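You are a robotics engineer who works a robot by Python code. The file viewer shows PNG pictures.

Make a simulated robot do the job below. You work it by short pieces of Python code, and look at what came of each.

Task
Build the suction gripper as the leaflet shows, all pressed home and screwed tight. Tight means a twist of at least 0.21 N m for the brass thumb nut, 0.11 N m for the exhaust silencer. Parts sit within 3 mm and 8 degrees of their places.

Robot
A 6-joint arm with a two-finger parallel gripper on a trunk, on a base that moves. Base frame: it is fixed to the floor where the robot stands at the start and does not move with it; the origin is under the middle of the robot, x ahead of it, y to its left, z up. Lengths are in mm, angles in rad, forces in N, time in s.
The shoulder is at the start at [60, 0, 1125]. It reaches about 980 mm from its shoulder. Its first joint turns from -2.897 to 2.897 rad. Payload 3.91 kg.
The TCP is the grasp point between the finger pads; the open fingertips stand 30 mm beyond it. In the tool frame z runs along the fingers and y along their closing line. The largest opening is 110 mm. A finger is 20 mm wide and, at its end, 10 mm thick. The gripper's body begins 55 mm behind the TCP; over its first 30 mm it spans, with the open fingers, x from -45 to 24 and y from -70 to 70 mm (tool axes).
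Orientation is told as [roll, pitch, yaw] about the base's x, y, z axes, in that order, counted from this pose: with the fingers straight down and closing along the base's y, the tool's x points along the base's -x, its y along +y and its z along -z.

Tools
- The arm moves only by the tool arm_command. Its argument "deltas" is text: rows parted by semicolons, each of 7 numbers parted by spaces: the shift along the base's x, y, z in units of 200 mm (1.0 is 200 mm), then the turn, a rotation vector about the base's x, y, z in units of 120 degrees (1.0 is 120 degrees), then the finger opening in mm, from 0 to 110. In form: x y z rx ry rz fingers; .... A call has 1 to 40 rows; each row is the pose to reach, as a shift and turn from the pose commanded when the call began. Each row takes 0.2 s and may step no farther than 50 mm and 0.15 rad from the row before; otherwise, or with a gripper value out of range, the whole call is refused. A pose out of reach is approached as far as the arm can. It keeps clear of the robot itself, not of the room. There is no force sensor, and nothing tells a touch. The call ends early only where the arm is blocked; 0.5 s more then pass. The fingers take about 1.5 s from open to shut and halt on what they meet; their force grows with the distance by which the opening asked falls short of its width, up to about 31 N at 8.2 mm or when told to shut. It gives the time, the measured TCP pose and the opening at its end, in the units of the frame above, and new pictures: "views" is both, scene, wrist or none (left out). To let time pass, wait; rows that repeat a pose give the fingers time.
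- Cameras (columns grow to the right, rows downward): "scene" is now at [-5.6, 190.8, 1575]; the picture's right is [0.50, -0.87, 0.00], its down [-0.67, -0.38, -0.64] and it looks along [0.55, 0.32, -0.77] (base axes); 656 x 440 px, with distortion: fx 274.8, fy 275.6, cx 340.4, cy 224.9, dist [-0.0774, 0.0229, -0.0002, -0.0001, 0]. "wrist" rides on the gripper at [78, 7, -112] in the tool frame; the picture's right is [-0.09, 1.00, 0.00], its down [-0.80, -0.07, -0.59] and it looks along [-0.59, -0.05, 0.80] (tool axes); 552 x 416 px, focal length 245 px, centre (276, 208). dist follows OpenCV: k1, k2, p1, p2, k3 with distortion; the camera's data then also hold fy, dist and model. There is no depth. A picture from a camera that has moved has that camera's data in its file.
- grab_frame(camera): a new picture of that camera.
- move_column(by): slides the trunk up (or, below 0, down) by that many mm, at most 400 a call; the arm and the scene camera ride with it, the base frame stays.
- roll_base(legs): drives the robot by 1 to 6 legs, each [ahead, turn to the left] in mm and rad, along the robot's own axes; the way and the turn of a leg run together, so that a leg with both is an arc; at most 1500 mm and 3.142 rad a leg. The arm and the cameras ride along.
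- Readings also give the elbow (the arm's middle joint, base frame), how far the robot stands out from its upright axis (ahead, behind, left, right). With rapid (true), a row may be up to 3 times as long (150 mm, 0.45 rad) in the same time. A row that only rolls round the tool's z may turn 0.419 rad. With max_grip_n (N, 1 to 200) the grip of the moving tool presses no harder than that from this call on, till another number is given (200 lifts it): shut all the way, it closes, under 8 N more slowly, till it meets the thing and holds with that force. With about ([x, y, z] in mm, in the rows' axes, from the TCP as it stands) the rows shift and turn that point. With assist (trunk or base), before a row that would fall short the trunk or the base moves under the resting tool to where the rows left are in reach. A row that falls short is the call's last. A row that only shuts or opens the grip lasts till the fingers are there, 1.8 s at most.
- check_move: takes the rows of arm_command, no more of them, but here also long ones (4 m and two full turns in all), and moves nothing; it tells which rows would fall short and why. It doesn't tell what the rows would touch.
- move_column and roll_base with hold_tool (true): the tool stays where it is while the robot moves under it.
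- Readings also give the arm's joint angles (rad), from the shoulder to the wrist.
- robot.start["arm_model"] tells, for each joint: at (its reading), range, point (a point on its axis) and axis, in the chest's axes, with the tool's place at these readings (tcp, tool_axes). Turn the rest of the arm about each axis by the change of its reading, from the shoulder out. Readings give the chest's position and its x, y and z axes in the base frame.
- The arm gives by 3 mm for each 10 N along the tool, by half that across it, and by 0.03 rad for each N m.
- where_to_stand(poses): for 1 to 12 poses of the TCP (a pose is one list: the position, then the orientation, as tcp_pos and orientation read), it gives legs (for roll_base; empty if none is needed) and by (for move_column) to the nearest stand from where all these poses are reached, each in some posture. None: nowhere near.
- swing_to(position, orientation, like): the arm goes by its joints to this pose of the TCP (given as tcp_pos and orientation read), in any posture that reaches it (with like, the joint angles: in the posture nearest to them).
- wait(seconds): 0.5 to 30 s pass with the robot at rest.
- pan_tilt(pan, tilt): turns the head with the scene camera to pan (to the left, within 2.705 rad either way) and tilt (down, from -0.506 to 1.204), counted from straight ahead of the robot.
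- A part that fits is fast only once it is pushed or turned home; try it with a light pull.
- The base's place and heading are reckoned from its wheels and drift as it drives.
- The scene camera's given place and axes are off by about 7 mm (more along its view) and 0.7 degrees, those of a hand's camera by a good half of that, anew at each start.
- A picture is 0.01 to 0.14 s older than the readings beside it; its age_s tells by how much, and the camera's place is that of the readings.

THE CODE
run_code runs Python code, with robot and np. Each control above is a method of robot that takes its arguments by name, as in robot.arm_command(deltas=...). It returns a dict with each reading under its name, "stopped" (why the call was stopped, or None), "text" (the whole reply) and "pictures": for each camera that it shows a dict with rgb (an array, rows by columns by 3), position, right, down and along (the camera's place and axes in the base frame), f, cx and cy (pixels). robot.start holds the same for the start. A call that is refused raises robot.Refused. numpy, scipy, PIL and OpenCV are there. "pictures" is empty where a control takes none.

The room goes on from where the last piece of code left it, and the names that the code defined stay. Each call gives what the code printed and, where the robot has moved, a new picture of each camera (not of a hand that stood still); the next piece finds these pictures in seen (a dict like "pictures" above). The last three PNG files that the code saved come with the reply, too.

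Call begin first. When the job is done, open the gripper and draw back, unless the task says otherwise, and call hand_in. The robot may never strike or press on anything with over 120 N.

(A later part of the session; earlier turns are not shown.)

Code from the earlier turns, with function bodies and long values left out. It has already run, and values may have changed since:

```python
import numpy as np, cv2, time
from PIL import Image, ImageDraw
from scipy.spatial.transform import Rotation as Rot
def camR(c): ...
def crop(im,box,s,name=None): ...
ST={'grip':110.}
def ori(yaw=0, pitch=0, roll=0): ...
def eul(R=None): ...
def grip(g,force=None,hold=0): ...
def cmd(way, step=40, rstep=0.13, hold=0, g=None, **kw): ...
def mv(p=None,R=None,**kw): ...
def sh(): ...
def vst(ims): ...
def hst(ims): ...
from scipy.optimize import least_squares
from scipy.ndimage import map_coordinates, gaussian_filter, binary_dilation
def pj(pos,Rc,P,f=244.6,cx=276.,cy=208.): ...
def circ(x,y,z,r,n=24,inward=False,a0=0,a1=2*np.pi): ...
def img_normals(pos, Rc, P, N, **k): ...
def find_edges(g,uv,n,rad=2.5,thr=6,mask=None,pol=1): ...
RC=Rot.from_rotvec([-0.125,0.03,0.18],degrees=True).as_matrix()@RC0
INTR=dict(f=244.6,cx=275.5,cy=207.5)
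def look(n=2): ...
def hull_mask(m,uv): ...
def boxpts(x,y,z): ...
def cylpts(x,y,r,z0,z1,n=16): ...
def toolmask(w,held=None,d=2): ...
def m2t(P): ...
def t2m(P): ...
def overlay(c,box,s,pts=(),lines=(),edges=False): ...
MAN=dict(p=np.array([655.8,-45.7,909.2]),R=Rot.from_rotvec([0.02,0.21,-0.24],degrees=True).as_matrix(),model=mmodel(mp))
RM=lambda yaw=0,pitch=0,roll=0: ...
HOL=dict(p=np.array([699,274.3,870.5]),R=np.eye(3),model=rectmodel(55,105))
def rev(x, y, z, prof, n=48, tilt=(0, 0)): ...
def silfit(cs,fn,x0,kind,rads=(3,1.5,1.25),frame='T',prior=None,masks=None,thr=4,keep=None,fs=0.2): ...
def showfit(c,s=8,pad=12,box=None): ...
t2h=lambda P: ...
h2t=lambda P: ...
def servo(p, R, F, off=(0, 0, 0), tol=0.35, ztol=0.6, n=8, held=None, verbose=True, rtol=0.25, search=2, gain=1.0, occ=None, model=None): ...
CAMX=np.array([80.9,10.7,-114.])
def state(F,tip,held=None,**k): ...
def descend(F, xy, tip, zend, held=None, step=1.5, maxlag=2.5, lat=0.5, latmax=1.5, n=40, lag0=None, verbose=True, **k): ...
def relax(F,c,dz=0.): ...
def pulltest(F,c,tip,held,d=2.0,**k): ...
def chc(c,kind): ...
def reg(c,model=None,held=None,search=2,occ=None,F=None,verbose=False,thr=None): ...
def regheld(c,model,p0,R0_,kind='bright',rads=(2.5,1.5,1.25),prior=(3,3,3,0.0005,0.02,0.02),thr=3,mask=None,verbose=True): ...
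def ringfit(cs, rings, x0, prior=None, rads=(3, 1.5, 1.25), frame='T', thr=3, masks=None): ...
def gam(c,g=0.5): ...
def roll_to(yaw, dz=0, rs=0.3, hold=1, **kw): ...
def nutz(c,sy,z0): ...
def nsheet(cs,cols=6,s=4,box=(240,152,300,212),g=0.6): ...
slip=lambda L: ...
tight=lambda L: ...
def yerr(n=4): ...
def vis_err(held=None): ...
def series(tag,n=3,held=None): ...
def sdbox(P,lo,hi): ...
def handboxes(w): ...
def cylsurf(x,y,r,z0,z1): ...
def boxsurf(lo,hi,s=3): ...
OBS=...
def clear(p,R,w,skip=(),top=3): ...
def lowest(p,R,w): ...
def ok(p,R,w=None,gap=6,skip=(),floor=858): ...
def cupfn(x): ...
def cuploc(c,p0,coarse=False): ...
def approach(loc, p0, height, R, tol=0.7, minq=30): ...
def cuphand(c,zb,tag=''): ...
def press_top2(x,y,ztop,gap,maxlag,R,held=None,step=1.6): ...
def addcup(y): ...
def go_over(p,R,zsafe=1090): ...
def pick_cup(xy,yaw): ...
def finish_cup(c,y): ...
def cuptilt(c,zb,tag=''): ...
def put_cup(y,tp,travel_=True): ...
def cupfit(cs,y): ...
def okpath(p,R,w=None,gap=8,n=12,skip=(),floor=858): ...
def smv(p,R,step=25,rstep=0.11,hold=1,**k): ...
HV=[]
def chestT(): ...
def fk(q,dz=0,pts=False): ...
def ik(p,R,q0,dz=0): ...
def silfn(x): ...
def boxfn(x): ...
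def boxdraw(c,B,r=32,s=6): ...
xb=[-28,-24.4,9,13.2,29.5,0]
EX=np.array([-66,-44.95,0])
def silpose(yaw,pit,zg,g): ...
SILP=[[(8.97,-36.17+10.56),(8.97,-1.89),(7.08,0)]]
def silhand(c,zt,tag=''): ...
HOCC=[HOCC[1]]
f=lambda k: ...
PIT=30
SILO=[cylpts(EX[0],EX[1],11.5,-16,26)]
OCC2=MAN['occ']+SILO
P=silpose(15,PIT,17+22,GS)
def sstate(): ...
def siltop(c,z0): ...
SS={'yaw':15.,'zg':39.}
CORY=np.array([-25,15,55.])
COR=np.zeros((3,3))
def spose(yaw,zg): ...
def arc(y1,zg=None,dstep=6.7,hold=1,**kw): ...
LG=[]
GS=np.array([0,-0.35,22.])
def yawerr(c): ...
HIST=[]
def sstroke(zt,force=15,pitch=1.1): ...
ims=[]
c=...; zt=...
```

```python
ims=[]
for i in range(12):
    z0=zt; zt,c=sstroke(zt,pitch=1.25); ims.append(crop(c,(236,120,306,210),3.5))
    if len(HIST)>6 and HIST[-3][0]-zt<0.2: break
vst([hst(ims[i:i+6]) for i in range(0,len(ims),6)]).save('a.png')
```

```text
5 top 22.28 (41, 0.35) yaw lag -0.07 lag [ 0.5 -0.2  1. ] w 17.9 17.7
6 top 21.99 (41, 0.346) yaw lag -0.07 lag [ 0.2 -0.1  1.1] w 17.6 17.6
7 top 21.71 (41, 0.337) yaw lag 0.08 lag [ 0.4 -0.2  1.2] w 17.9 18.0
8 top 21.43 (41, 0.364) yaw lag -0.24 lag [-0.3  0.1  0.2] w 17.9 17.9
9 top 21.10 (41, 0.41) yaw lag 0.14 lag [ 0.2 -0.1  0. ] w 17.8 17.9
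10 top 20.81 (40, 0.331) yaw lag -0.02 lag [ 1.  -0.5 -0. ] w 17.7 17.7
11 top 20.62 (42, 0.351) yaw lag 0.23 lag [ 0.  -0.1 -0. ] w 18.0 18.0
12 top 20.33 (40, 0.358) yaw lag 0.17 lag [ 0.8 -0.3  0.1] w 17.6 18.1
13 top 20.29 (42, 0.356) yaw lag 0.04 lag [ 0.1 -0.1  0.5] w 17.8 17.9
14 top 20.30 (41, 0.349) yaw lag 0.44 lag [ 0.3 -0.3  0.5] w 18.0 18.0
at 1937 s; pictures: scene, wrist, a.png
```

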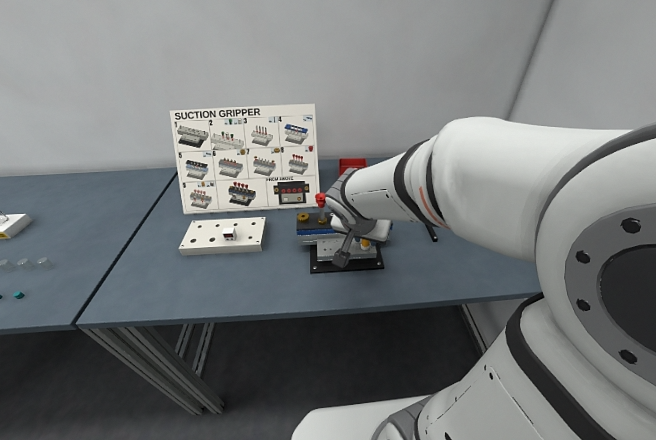

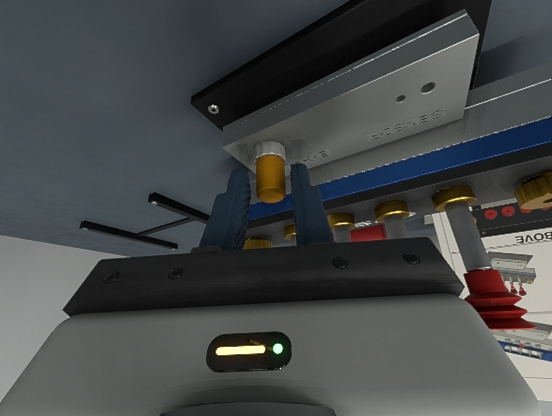

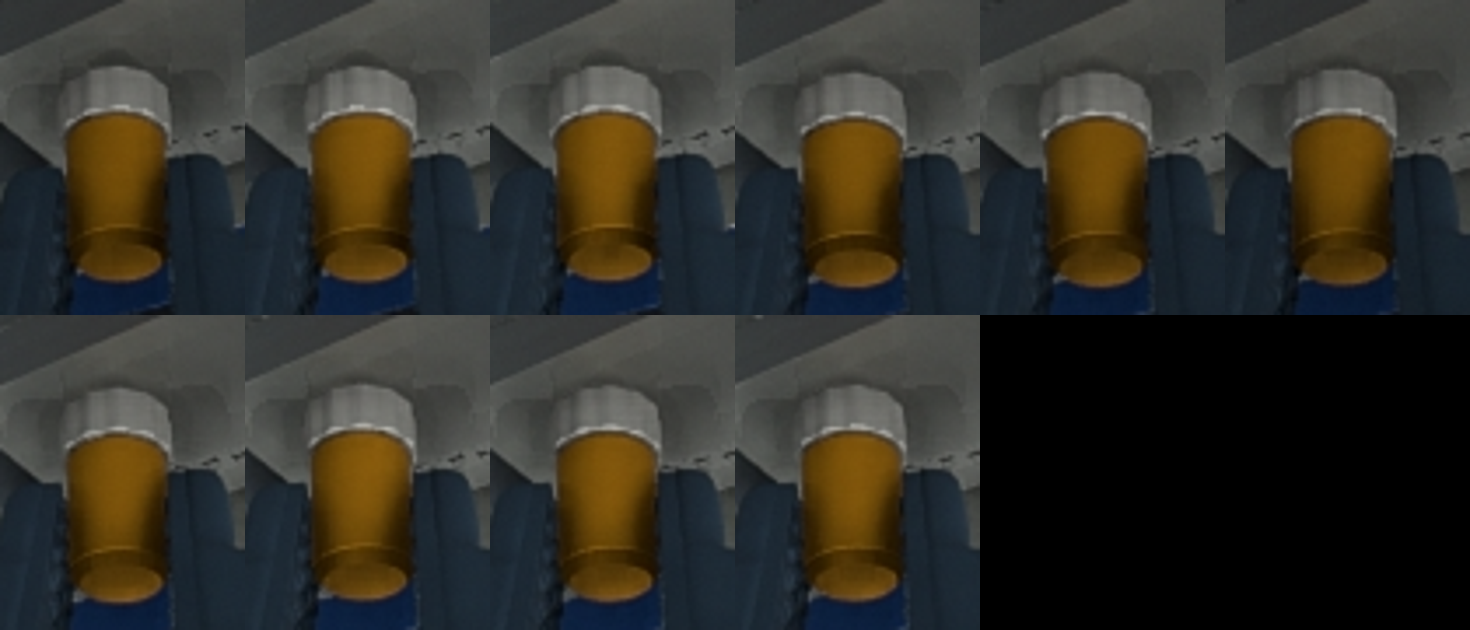

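```python
ZG=12.8; cb4=reg(look(6),occ=OCC2)
def lagrun(force):
    arc(55,ZG)
    if force: grip(0,force=force,hold=2)
    E=[]
    for y in np.arange(45,-26,-10):
        arc(float(y),ZG,dstep=5.1,hold=0); c=sstate(); E.append(yawerr(c))
    if force: grip(27,hold=1)
    return np.array(E),reg(look(6),occ=OCC2)
Eg,caf=lagrun(200); print('grip',Eg.round(2),siltop(caf,20.3))
Ef,_=lagrun(0); print('free',Ef.round(2)); print('diff',(Eg-Ef).round(2),(Eg-Ef)[2:].mean(), np.radians((Eg-Ef)[2:].mean())/0.03)
def basecrop(c,s=14):
    u=pj(c['position'],camR(c),m2t(EX+[0,0,-11]),**INTR); M_=np.float32([[s,0,(22-u[0])*s],[0,s,(18-u[1])*s]])
    return Image.fromarray(cv2.warpAffine(np.clip((c['rgb'].astype(float)-40)*2.2,0,255).astype(np.uint8),M_,(44*s,30*s),flags=cv2.INTER_CUBIC))
hst([basecrop(cb4),basecrop(caf)]).save('a.png')
```

```text
grip [0.83 0.57 0.44 0.17 0.66 0.05 0.66 0.27] (np.float64(20.394017070693728), (88, 0.255))
free [-0.12 -0.25 -0.24  0.04 -0.07 -0.27 -0.26  0.25]
diff [0.96 0.83 0.67 0.13 0.73 0.32 0.92 0.03] 0.46740004459709855 0.27192232340625677
at 1958 s; pictures: scene, wrist, a.png
```

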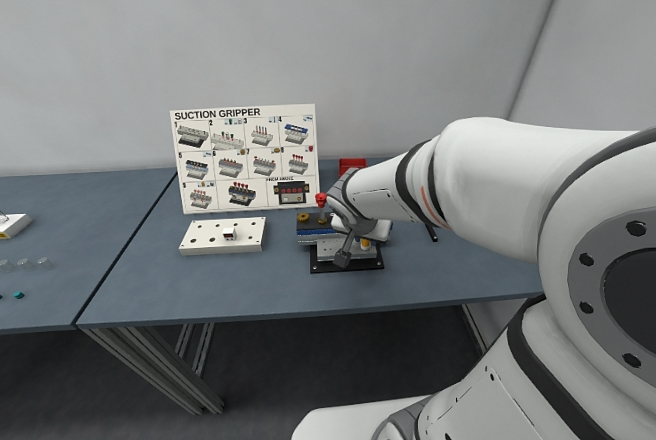

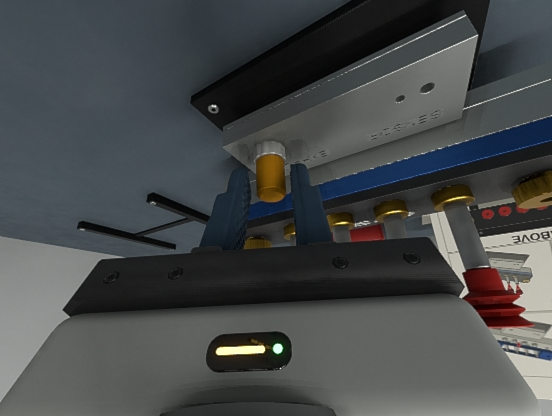

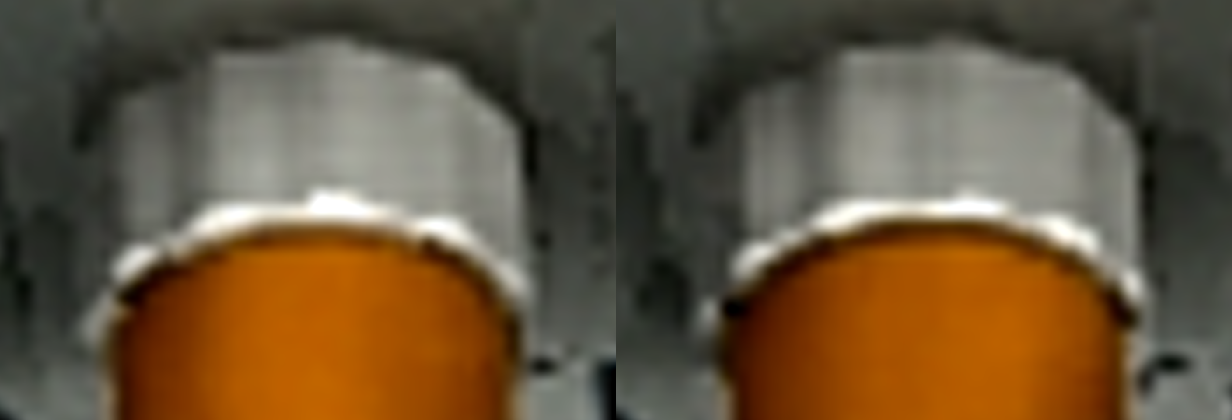

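```python
arc(15,ZG); arc(15,ZG+45); OBS['sil']=m2t(cylsurf(EX[0],EX[1],10.5,-16,20.5))
smv(ST['cp']+[0,0,60],ST['cR'],hold=0); SPIT=25; GE=np.array([0,-0.35,20.])
def RHp(yaw,pit): return HOL['R']@ori(yaw,pit)
SEN=np.array([-28.1,-24.5,20.5]); Rh=RHp(0,SPIT); Ph=h2t(SEN)-Rh@GE
print('deck pose',clear(m2t([-66,44.5,4.5])-RM(0,SPIT)@GE,RM(0,SPIT),40,skip=('sens',)),'holder pose',clear(Ph,Rh,40))
for p,R in ((Ph,Rh),(m2t([-66,44.5,4.5])-RM(0,SPIT)@GE,RM(0,SPIT))): print(ik(p,R,ST['q'])[0].round(2))
smv(np.r_[ST['cp'][:2],1075],Rh,hold=0); grip(42); smv(np.r_[Ph[:2],1075],Rh,step=35,hold=0); smv(Ph+[0,0,40],Rh,hold=2)
c=servo(h2t(SEN+[0,0,34]),Rh,HOL,off=GE,occ=HOCC,search=4,tol=0.7,ztol=1.5,gain=0.8); cS=reg(look(5),F=HOL,occ=HOCC,verbose=True)
boxdraw(cS,h2t(boxfn(xb)),r=40,s=10).save('a.png')
```

```text
deck pose [(7.3, 'deck', 'tipL'), (7.3, 'deck', 'tipR'), (23.2, 'cover', 'tipL')] holder pose [(6.1, 'sens', 'tipR'), (6.3, 'sens', 'tipL'), (7.4, 'holder', 'tipL')]
[-0.77  0.42  0.    1.68 -0.44  0.77  1.06]
[-0.38 -0.08  0.    2.28 -0.31  0.56  0.63]
servo 3 e [ 0.16 -0.06 -0.82] ang 0.2 (119, 0.064)
reg (119, 0.066) d [-0.52  1.13  0.65 -0.01 -0.02  0.03]
at 1971 s; pictures: scene, wrist, a.png
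```

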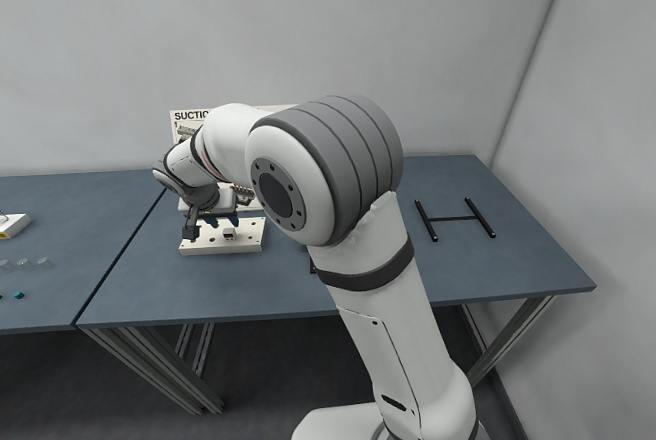

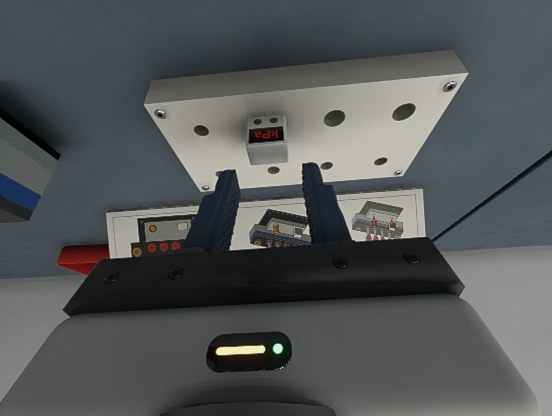

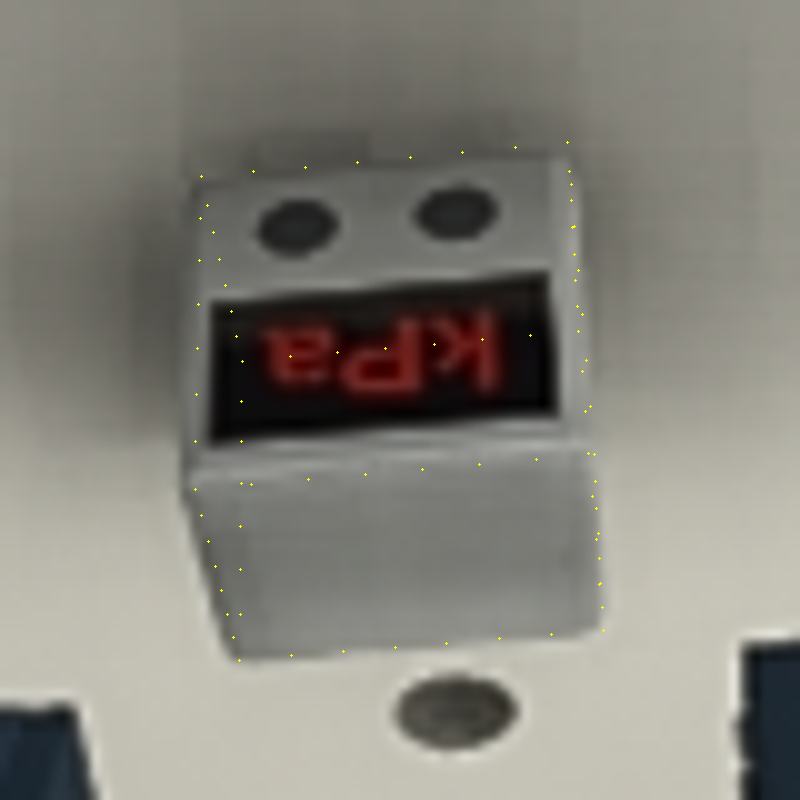

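```python
FR=np.array([[0,1,0],[0,0,1],[1,0,0.]]).T     # face axes in the sensor's frame
def facemodel(a,b0,b1,bx,by,br):
    P=[];N=[]
    for t in np.linspace(-a+1.2,a-1.2,16): P+=[[t,b0,0],[t,b1,0]]; N+=[[0,-1,0],[0,1,0]]
    for t in np.linspace(b0+1.5,b1-1.5,8): P+=[[-a,t,0],[a,t,0]]; N+=[[-1,0,0],[1,0,0]]
    for s in (-1,1): p,n=circ(s*bx,by,0,br,14); P+=list(p); N+=list(n)
    return np.array(P,float),np.array(N,float)
def facecam(c,x):
    R=HOL['R']@Rot.from_euler('z',x[2]).as_matrix(); o=h2t([x[0],x[1],0]); F=R@FR; return F.T@(c['position']-o),F.T@camR(c)
VS=HV[1:]+[cS]; x=np.array([-37.2,-24.9,0,11.5,12,26,5.5,6,2.7])
for rad in (3,2,1.5):
    E=[]
    for c in VS:
        P,N=facemodel(*x[3:]); uv,n=img_normals(*facecam(c,x),P,N,**INTR); e,okk,m=find_edges(chc(c,'bright'),uv,n,rad,6); E.append((c,e,n,okk)); c['e']=e[okk]
    so=least_squares(lambda x:np.concatenate([((pj(*facecam(c,x),facemodel(*x[3:])[0],**INTR)-e)*n).sum(1)[k] for c,e,n,k in E]),x,loss='soft_l1',f_scale=0.2); x=so.x
print(x.round(2),np.degrees(x[2]).round(2),len(so.fun),np.median(np.abs(so.fun)).round(3)); XF=x.copy(); FM=facemodel(*x[3:])
SEN=np.array([-28.1,XF[1],20.5])
mv(ST['cp']+[0,0,-28],step=8,hold=2)
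c0=servo(h2t(SEN),Rh,HOL,off=GE,occ=HOCC,tol=0.45,ztol=0.6,gain=0.7,n=10,rtol=0.3); c0=reg(look(5),F=HOL,occ=HOCC)
def facepose_h(c):
    R=HOL['R']@Rot.from_euler('z',XF[2]).as_matrix(); return c['vR'].T@(h2t([XF[0],XF[1],0])-c['vp']),c['vR'].T@R@FR
fp0,fR0=facepose_h(c0); print(fp0.round(2)); regheld(c0,FM,fp0,fR0,prior=(3,3,3,0.02,0.02,0.02),thr=6,mask=toolmask(c0['w'],d=0))
overlay(c0,(216,125,326,225),8,edges=True).save('a.png')
```

```text
[-37.84 -24.98  -0.    11.69  13.49  26.5    5.59   7.01   2.67] -0.03 304 0.084
servo: big error [-0.903 -0.597 -8.679]
servo 0 e [-0.9  -0.6  -8.68] ang 0.2 (116, 0.081)
[22.02 -0.91 41.91]
held p [22.05 -0.93 41.79] rot [0.38 0.38 0.11] 76 0.079
at 1972 s; pictures: scene, wrist, a.png
```

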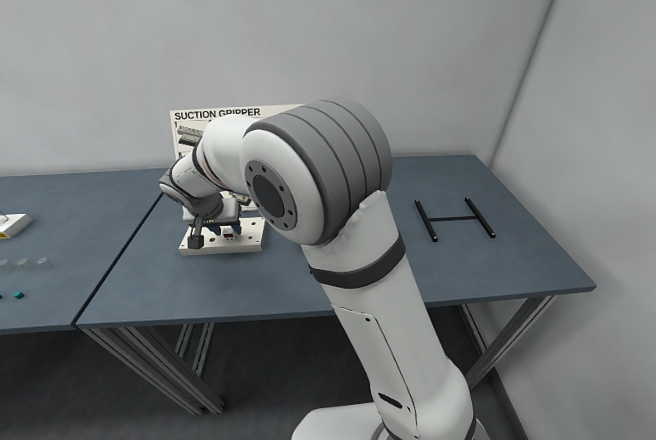

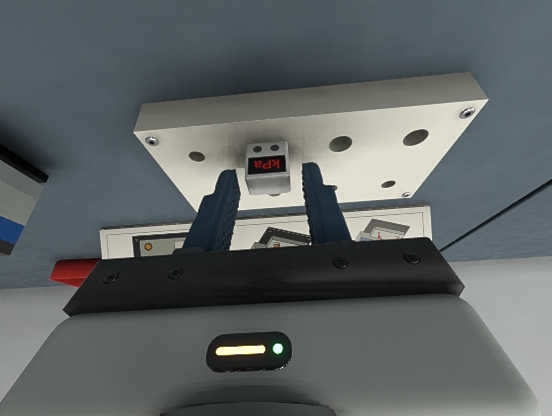

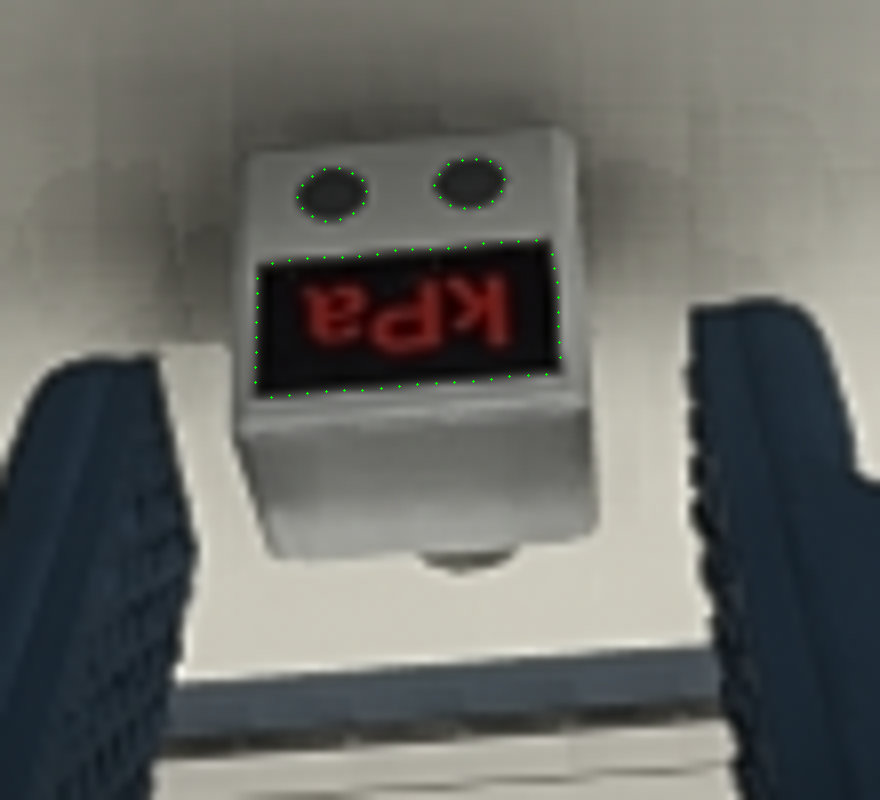

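```python
mv(ST['cp']+[-0.7,-0.5,-7],step=5,hold=2)
c0=servo(h2t(SEN),Rh,HOL,off=GE,occ=HOCC,tol=0.45,ztol=0.6,gain=0.7,n=10,rtol=0.3); assert np.linalg.norm(c0['err'])<1.5
def sensor_in_hand(c,p0,R0_,pr=0.02): return regheld(c,FM,p0,R0_,prior=(3,3,3,pr,pr,pr),thr=6,mask=toolmask(c['w'],d=0))
grip(0,force=8,hold=4); c1=reg(look(5),F=HOL,occ=HOCC); fp1,fR1=facepose_h(c1); print('8N',ST['w'],fp1.round(2)); sensor_in_hand(c1,fp1,fR1)
grip(0,force=200,hold=2); c1=reg(look(5),F=HOL,occ=HOCC); fp1,fR1=facepose_h(c1); print('31N',ST['w'],fp1.round(2)); hp1,hR1=sensor_in_hand(c1,fp1,fR1)
overlay(c1,(216,125,326,225),8,edges=True).save('a.png')
```

```text
servo 3 e [-0.15  0.19  0.06] ang 0.18 (115, 0.083)
8N 27.6 [17.97 -0.42 34.35]
held p [18.37 -0.16 33.28] rot [-0.15 -0.11 -0.39] 67 0.072
31N 26.8 [17.97 -0.41 34.35]
held p [18.38 -0.17 33.27] rot [-0.13 -0.09 -0.37] 67 0.077
at 1978 s; pictures: scene, wrist, a.png
```

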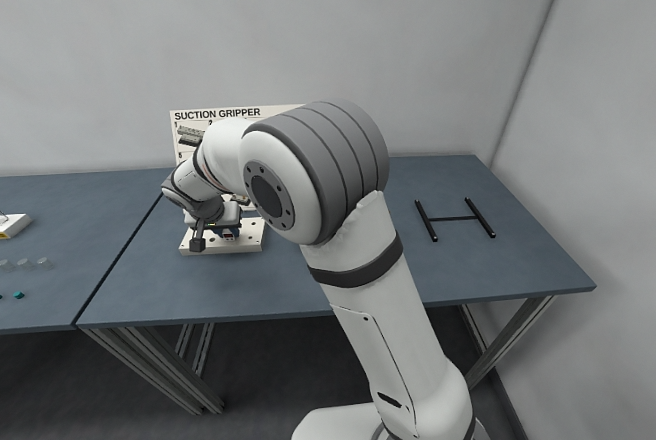

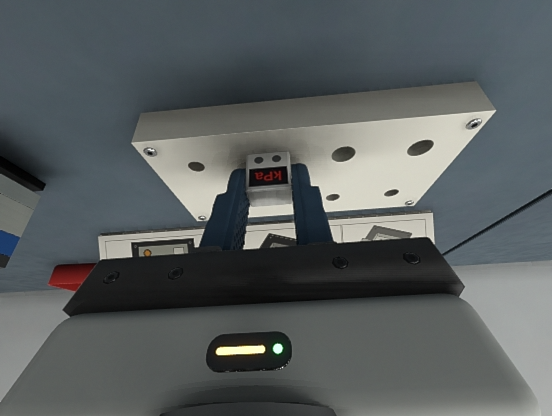

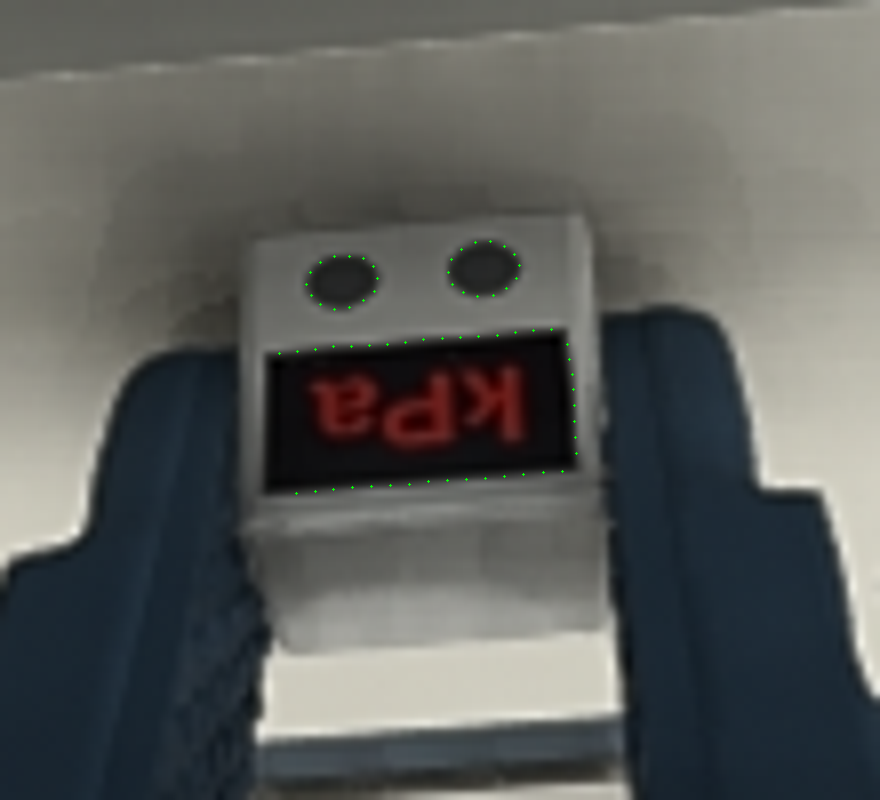

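```python
NOM=np.zeros((416,552),bool)
def sensor_in_hand(c,p0,R0_,pr=0.02): return regheld(c,FM,p0,R0_,prior=(3,3,3,pr,pr,pr),thr=6,mask=NOM)
hp1,hR1=sensor_in_hand(c1,fp1,fR1)
SENH=[boxpts((-11,11),(-15,15),(-11,31))@(fR1@FR.T).T+fp1+(fR1@FR.T)@[9.8,0,0]]
for dz in (3,4,6,17):
    mv(ST['cp']+HOL['R']@[0,0,dz],step=2 if dz<10 else 6,hold=2); c=reg(look(4),F=HOL,occ=[],held=SENH); hp,hR=sensor_in_hand(c,hp1,hR1)
    print('   base at',t2h(c['vp']+c['vR']@fp1).round(2),'lag',(c['vp']-c['cp']).round(1),ST['w']); assert np.linalg.norm(hp-hp1)<1.5
cL=reg(look(6),F=HOL,occ=[],held=SENH); crop(gam(cL,0.8),(216,100,326,210),9).save('a.png')
```

```text
held p [18.01 -0.25 34.17] rot [ 0.24  0.47 -0.2 ] 76 0.069
held p [18.02 -0.25 34.16] rot [ 0.01  0.02 -0.01] 76 0.066
   base at [-38.5  -25.45   1.8 ] lag [ 0.8  0.2 -0.4] 26.8
held p [18.04 -0.24 34.11] rot [-0.03 -0.   -0.03] 76 0.066
   base at [-38.24 -25.05   6.  ] lag [ 1.1  0.6 -0.2] 26.8
held p [18.07 -0.24 34.04] rot [-0.02 -0.06 -0.03] 76 0.065
   base at [-38.51 -24.88  12.37] lag [0.9 0.8 0.2] 26.8
held p [18.06 -0.24 34.08] rot [-0.04 -0.02 -0.04] 76 0.068
   base at [-38.03 -24.92  29.14] lag [ 1.3  0.8 -0.1] 26.8
at 1982 s; pictures: scene, wrist, a.png
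```

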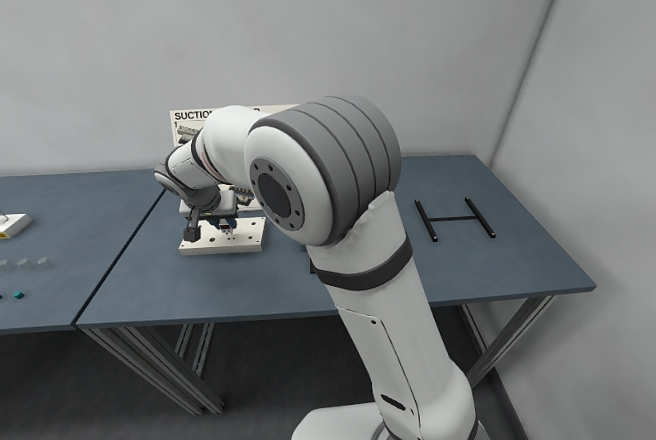

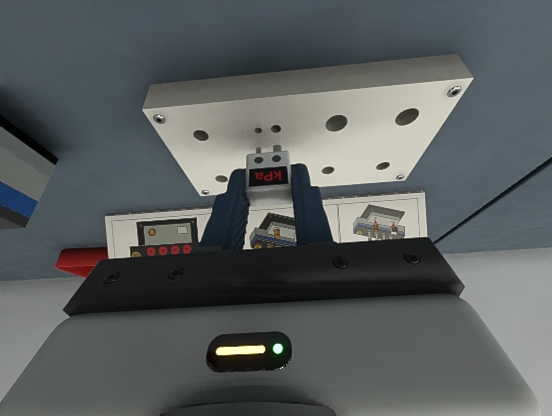

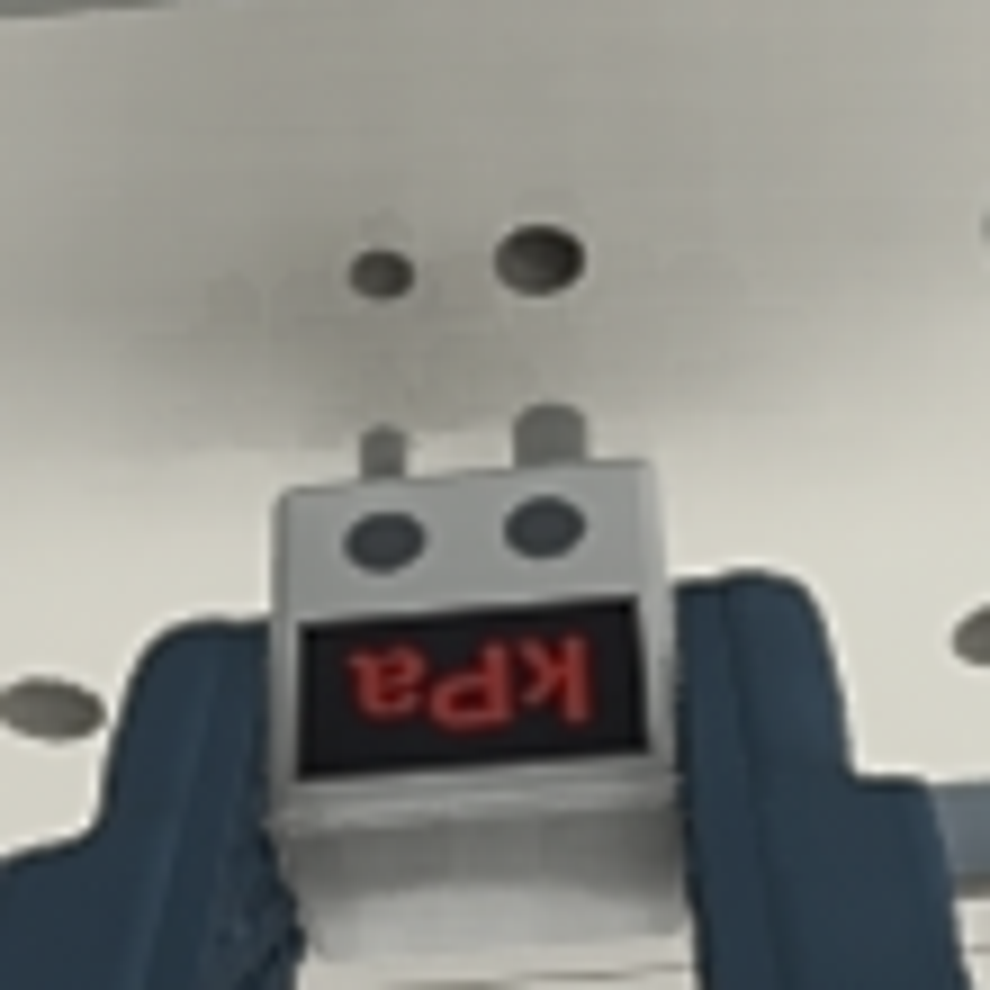

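```python
def rg(x,i): return [(h2t(P),N@HOL['R'].T,'bright') for P,N in (circ(x[0],x[1],0,x[2],16),circ(x[3],x[4],0,x[5],16))]
xh,q=ringfit([cL],rg,[-28,-18.5,3.6,-28,-31.5,2.6],rads=(3,1.5,1.25),thr=8); print(xh.round(2),q)
# sensor frame in the tool (origin: middle between the pins at the base plane)
SR=fR1@FR.T; SO=(fp1+hp1)/2+SR@np.r_[(xh[0]+xh[3])/2-XF[0],(xh[1]+xh[4])/2-XF[1],0]; print(SO.round(2))
def pinfn(x): return [np.vstack([circ(0,s*6.5+x[0],z,rr,24)[0] for z,rr in ((0,r),(-x[1]+0.6,r),(-x[1],r-0.6))])@SR.T+SO for s,r in ((1,x[2]),(-1,x[3]))]
bm=np.zeros((416,552),np.uint8); hull_mask(bm,pj(CAMX,RC,boxpts((-9.6,9.6),(-14,14),(0.5,30))@SR.T+SO,**INTR)); bm=binary_dilation(bm>0,iterations=1)
xp,q=silfit([cL],pinfn,[0,10,3,2],'dark',frame='tool',masks=[bm],rads=(3,1.5,1.25),thr=4); print(xp.round(2),q)
showfit(cL,14,box=(240,120,300,165)).save('a.png')
```

```text
[-27.95 -18.87   3.68 -27.94 -31.82   2.61] (32, 0.044)
[ 9.03 -0.74 38.45]
[-0.04 11.5   2.87  1.81] (17, 0.032)
at 1982 s; pictures: a.png
```

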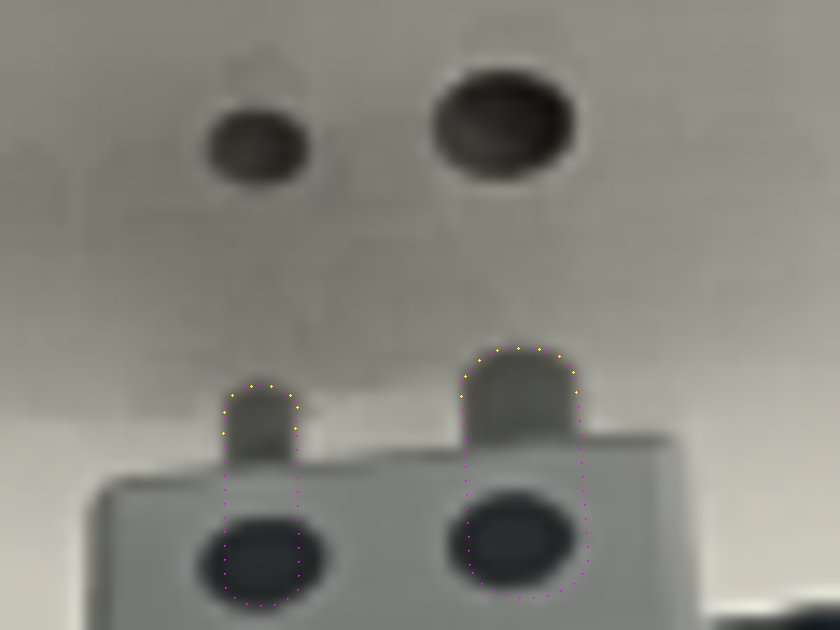

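```python
OBS.pop('sens'); tipn=SO+SR@[0,-0.04,-11.5]; Rs=MAN['R']@SR.T; print(eul(Rs).round(2)); SX=np.array([-66,44.5,0])
SENH=[boxpts((-11,11),(-15,15),(-1,31))@SR.T+SO,boxpts((-4,4),(-11,10),(-12.5,0))@SR.T+SO]
smv(np.r_[ST['cp'][:2],1090],ST['cR'],hold=0); P=m2t(SX+[0,0,15])-Rs@tipn
smv(np.r_[P[:2],1090],Rs,step=30,hold=0); smv(P,Rs,step=20,hold=2)
c=servo(m2t(SX+[0,0,14]),Rs,MAN,off=tipn,held=SENH,occ=OCC2,search=5,tol=0.8,ztol=1.5,gain=0.8); assert np.linalg.norm(c['err'])<2.5
mv(ST['cp']+MAN['R']@[0,0,-18],step=8,hold=2)
c=servo(m2t(SX+[0,0,-6]),Rs,MAN,off=tipn,held=SENH,occ=OCC2,tol=0.6,ztol=1,gain=0.7,rtol=0.3); assert np.linalg.norm(c['err'])<2
c=reg(look(5),held=SENH,occ=OCC2); sensor_in_hand(c,hp1,hR1)
def rg(x,i): return [(m2t(P),N@MAN['R'].T,'bright') for P,N in (circ(x[0],x[1],-16,x[2],16),circ(x[3],x[4],-16,x[5],16))]
print(ringfit([c],rg,[-66,51,3.3,-66,38,2.3],rads=(2,1.5,1.25),thr=5))
overlay(c,(216,100,326,210),9,pts=[m2t(circ(-66,51,-16,3.3,16)[0]),m2t(circ(-66,38,-16,2.3,16)[0])]).save('a.png')
```

```text
[-0.02 24.85 -0.05]
servo 1 e [ 0.22 -0.2  -0.88] ang 0.25 (118, 0.132)
servo 3 e [ 0.23  0.55 -0.23] ang 0.25 (115, 0.133)
held p [18.03 -0.25 34.11] rot [-0.03 -0.   -0.07] 76 0.062
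(array([-66.005,  51.161,   3.153, -65.975,  37.998,   2.153]), (32, 0.105))
at 1992 s; pictures: scene, wrist, a.png
```

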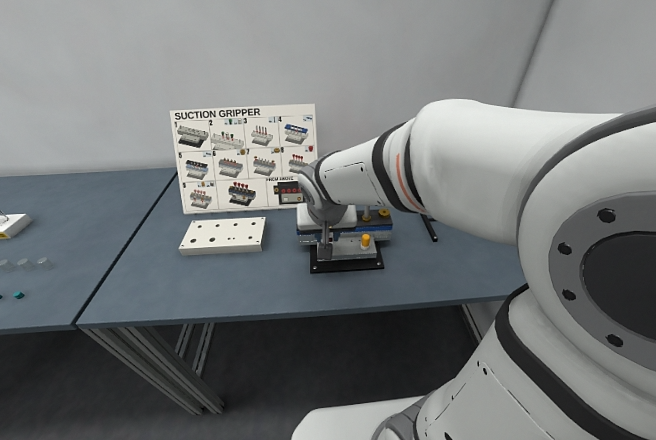

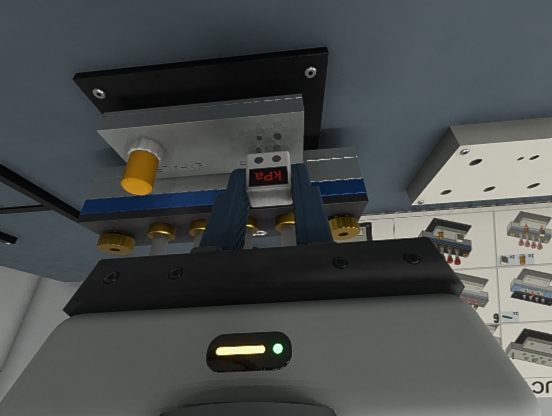

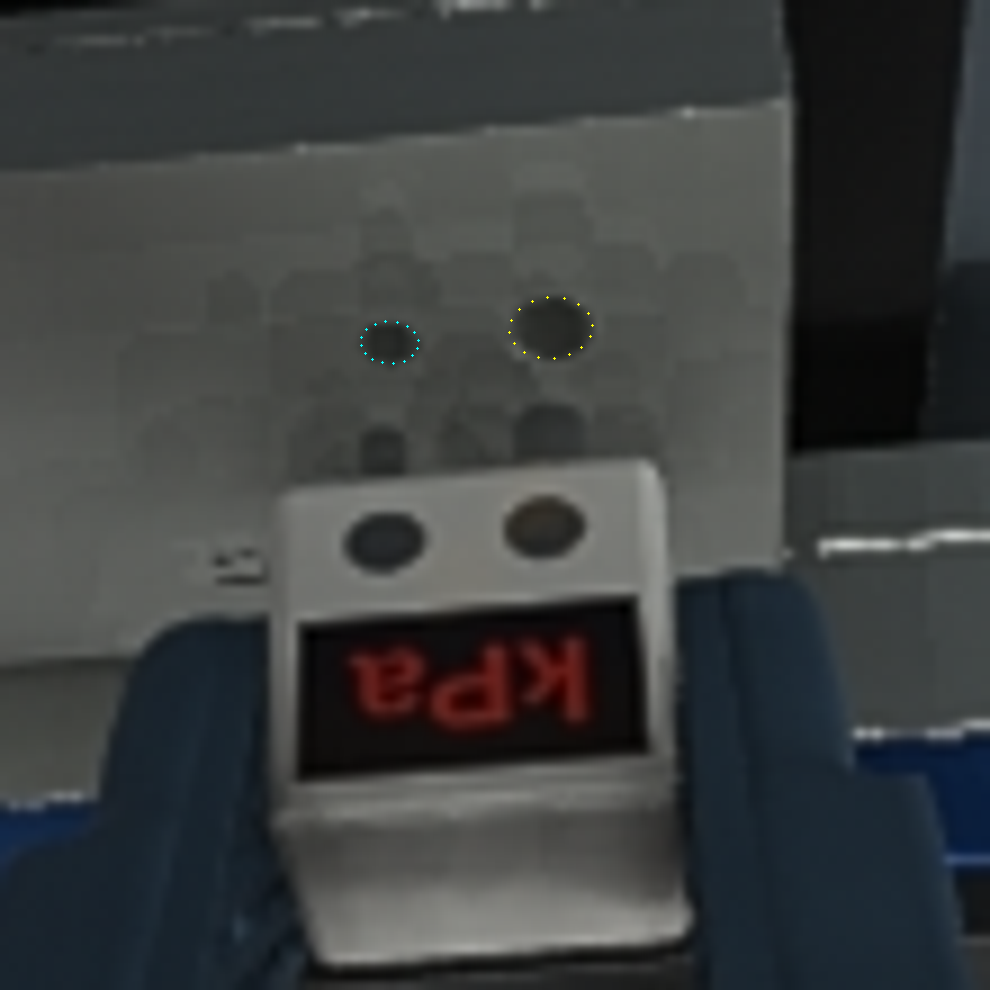

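```python
SX=np.array([-66,44.55,0]); mv(ST['cp']+MAN['R']@[0,0,-4],step=4,hold=2)
c=servo(m2t(SX+[0,0,-13.7]),Rs,MAN,off=tipn,held=SENH,occ=OCC2,tol=0.25,ztol=0.7,gain=0.7,rtol=0.4,n=12); assert np.hypot(*c['err'][:2])<0.7
c=descend(MAN,SX,tipn,-28.5,SENH,maxlag=2.2,step=1.0,lat=0.3,latmax=1.0,occ=OCC2); lag0=c['lag0'].copy(); sensor_in_hand(c,hp1,hR1)
crop(gam(c,0.7),(216,110,326,210),8).save('a.png')
```

```text
servo 12 e [ 0.09  0.6  -0.12] ang 0.3 (89, 0.129)
  tip [-66.08  43.95 -13.58] give [0. 0. 0.] w 26.8 89
  tip [-64.86  44.94 -14.84] give [ 1.2   0.81 -0.26] w 26.8 88
  tip [-65.77  45.01 -16.2 ] give [ 0.63  1.   -0.62] w 26.8 87
  tip [-65.76  44.45 -16.58] give [0.71 0.57 0.  ] w 26.8 87
  tip [-65.85  44.57 -17.36] give [0.69 0.66 0.23] w 26.8 86
  tip [-65.8   44.62 -18.05] give [0.79 0.72 0.53] w 26.8 86
  tip [-65.83  44.61 -18.46] give [0.81 0.73 1.13] w 26.8 86
  tip [-65.84  44.6  -18.45] give [0.86 0.74 2.14] w 26.8 86
  tip [-65.75  44.61 -19.36] give [1.   0.77 1.89] w 26.8 85
  tip [-65.77  44.11 -20.53] give [1.05 0.28 1.63] w 26.8 85
  tip [-65.79  44.12 -21.21] give [1.1  0.17 1.95] w 26.8 84
  tip [-65.76  44.23 -21.62] give [1.2  0.15 2.39] w 26.8 84
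descend contact tip [-65.76  44.23 -21.62] give [1.2  0.15 2.39]
held p [18.05 -0.26 34.05] rot [-0.07 -0.09 -0.12] 76 0.064
at 2009 s; pictures: scene, wrist, a.png
```

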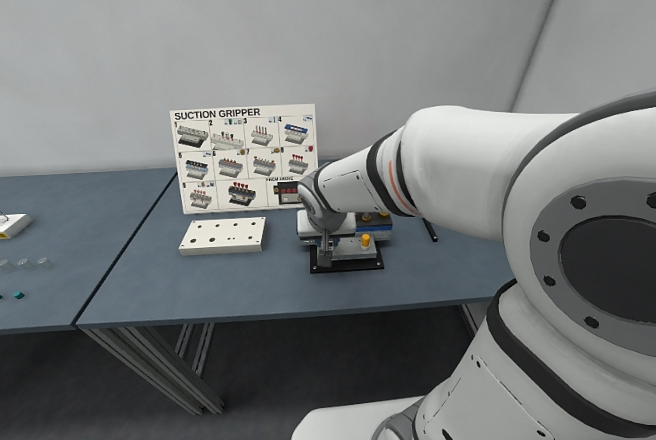

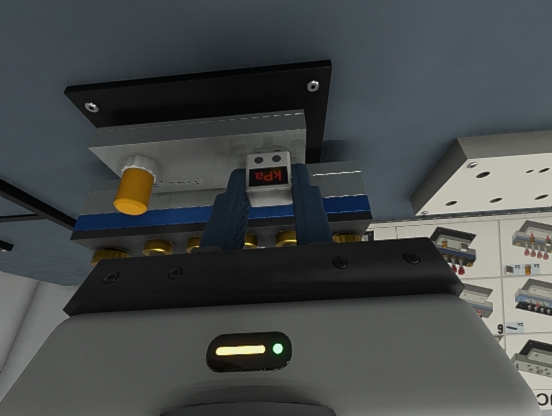

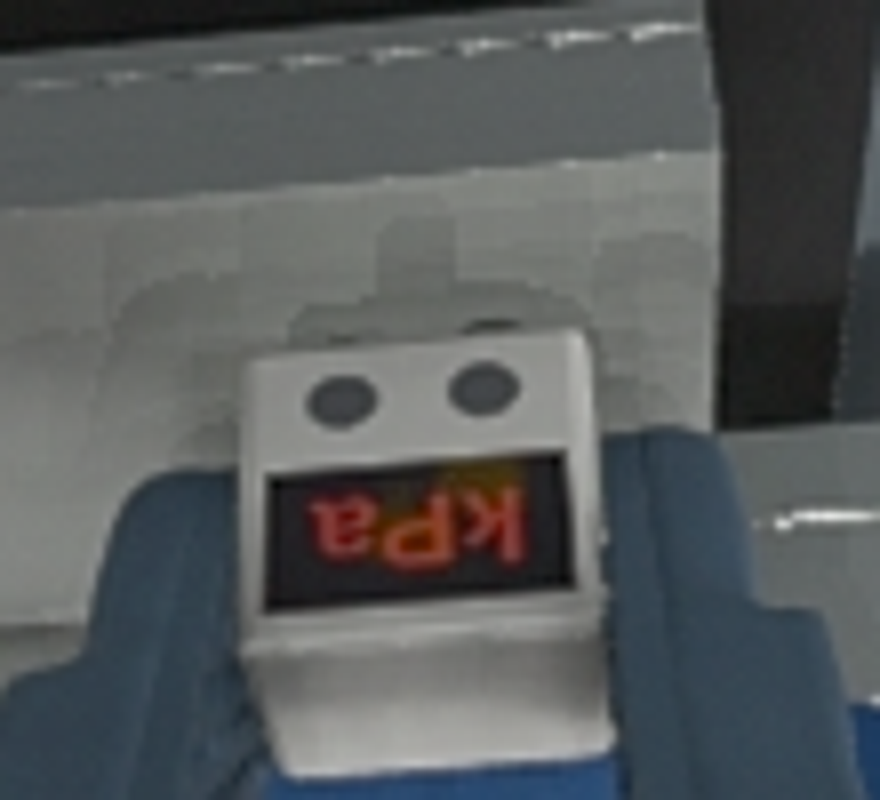

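```python
mv(ST['cp']+MAN['R']@[0.9,0,0],hold=1)
c=descend(MAN,[-65.8,44.4],tipn,-29.5,SENH,maxlag=5.8,step=1.0,lat=0.2,latmax=0.6,occ=OCC2,lag0=lag0); c2=reg(look(5),held=SENH,occ=OCC2); hp,hR=sensor_in_hand(c2,hp1,hR1)
print('base at',t2m(c2['vp']+c2['vR']@(SO+hp-hp1)).round(2))
crop(gam(c2,0.7),(216,110,326,210),8).save('a.png')
```

```text
tip [-65.77  44.34 -21.87] give [0.28 0.25 2.13] w 26.8 84
  tip [-65.82  44.56 -22.32] give [0.24 0.46 2.69] w 26.8 85
  tip [-65.77  44.66 -22.87] give [0.29 0.6  3.14] w 26.8 83
  tip [-65.77  44.66 -23.05] give [0.29 0.64 3.95] w 26.8 83
  tip [-65.84  44.63 -23.43] give [0.23 0.67 4.58] w 26.8 83
  tip [-65.86  44.64 -23.63] give [0.2  0.72 5.38] w 26.8 84
  tip [-65.71  44.6  -26.01] give [0.34 0.73 4.  ] w 26.8 82
  tip [-65.74  44.64 -27.4 ] give [0.33 0.81 3.6 ] w 26.8 81
  tip [-65.67  44.64 -27.58] give [0.41 0.86 4.42] w 26.8 82
  tip [-65.68  44.65 -27.59] give [0.43 0.92 5.41] w 26.8 80
  tip [-65.65  44.65 -27.61] give [0.49 0.97 6.39] w 26.8 81
descend contact tip [-65.65  44.65 -27.61] give [0.49 0.97 6.39]
held p [18.   -0.26 34.12] rot [-0.01 -0.04 -0.07] 76 0.061
base at [-65.73  44.67 -16.06]
at 2016 s; pictures: scene, wrist, a.png
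```

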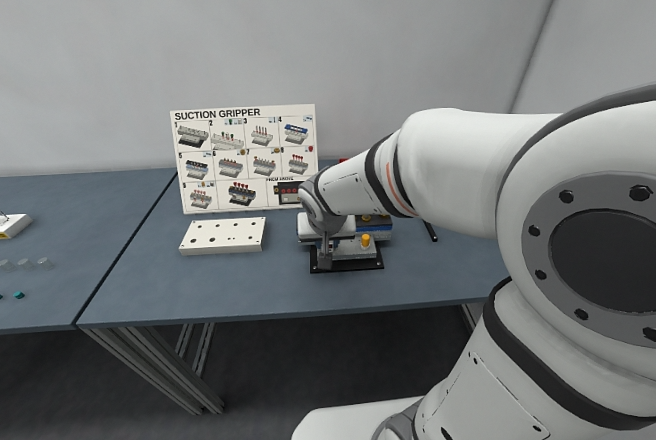

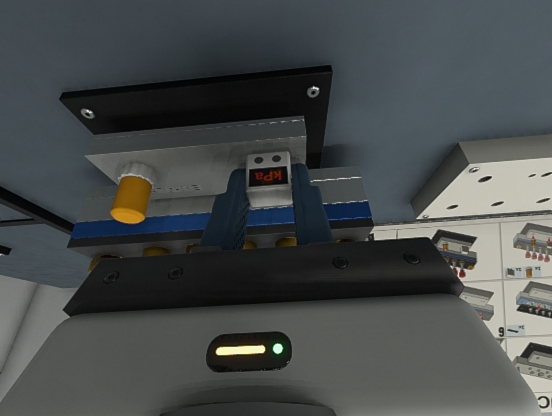

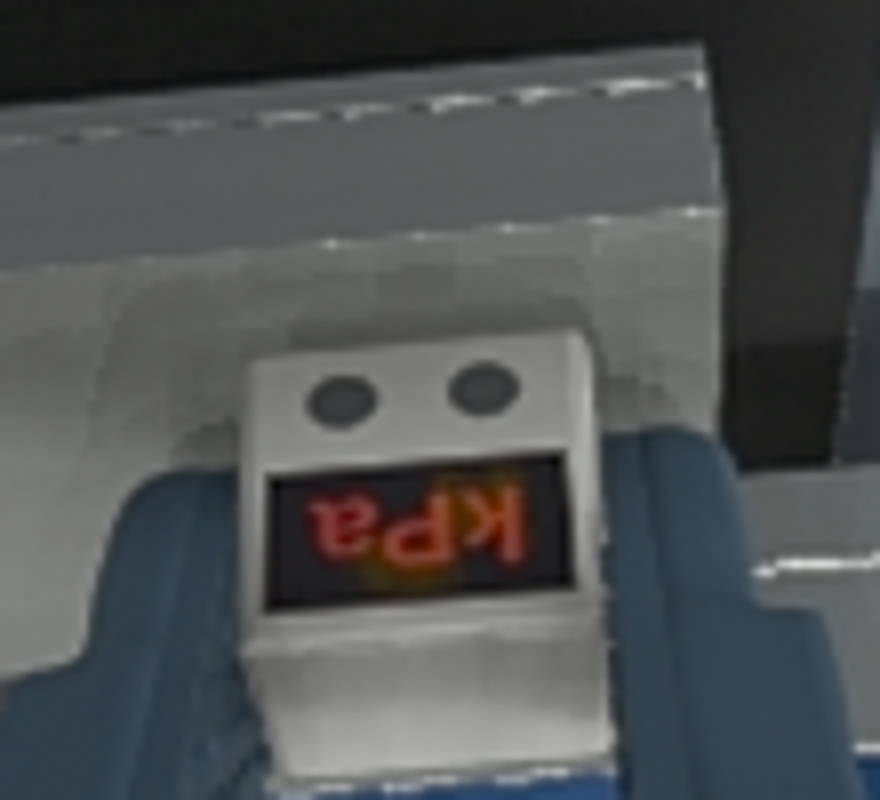

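```python
c3=pulltest(MAN,c,tipn,SENH,d=2.0,occ=OCC2); print(c3['tip'].round(2))
mv(ST['cp']+MAN['R']@[0,0,-7],step=2,hold=2); c4=state(MAN,tipn,SENH,occ=OCC2); c4['lag0']=lag0; print(c4['tip'].round(2),(c4['lag']-lag0).round(2))
relax(MAN,c4,0); grip(42,hold=2); OBS['sens']=m2t(boxsurf((-76,30.5,-16),(-56.5,58.5,14)))
mv(ST['cp']+MAN['R']@[0,0,40],step=10,hold=2); cF=reg(look(6),occ=OCC2+[boxpts((-77,-55),(30,59),(-16,15))],verbose=True)
def facepose_m(c): return c['vR'].T@(m2t([-66-9.9,44.55+0.35,-16])-c['vp']),c['vR'].T@MAN['R']@FR
fp,fR=facepose_m(cF); hp,hR=sensor_in_hand(cF,fp,fR); print('off nominal',(MAN['R'].T@cF['vR']@(hp-fp)).round(2))
Image.fromarray(gam(cF,0.75)['rgb'][40:250,60:420][::-1,::-1]).resize((1440,840),Image.BICUBIC).save('a.png')
```

```text
pull: rose 0.15 give [-0.13 -0.01 -1.85]
[-65.78  44.63 -27.45]
[-65.72  44.61 -27.41] [-0.07 -0.04  5.2 ]
reg (96, 0.109) d [ 1.05 -0.3   0.66  0.01  0.   -0.05]
held p [35.8  -1.31 69.52] rot [0.53 0.73 0.12] 76 0.093
off nominal [0.31 0.23 0.19]
at 2022 s; pictures: scene, wrist, a.png
```

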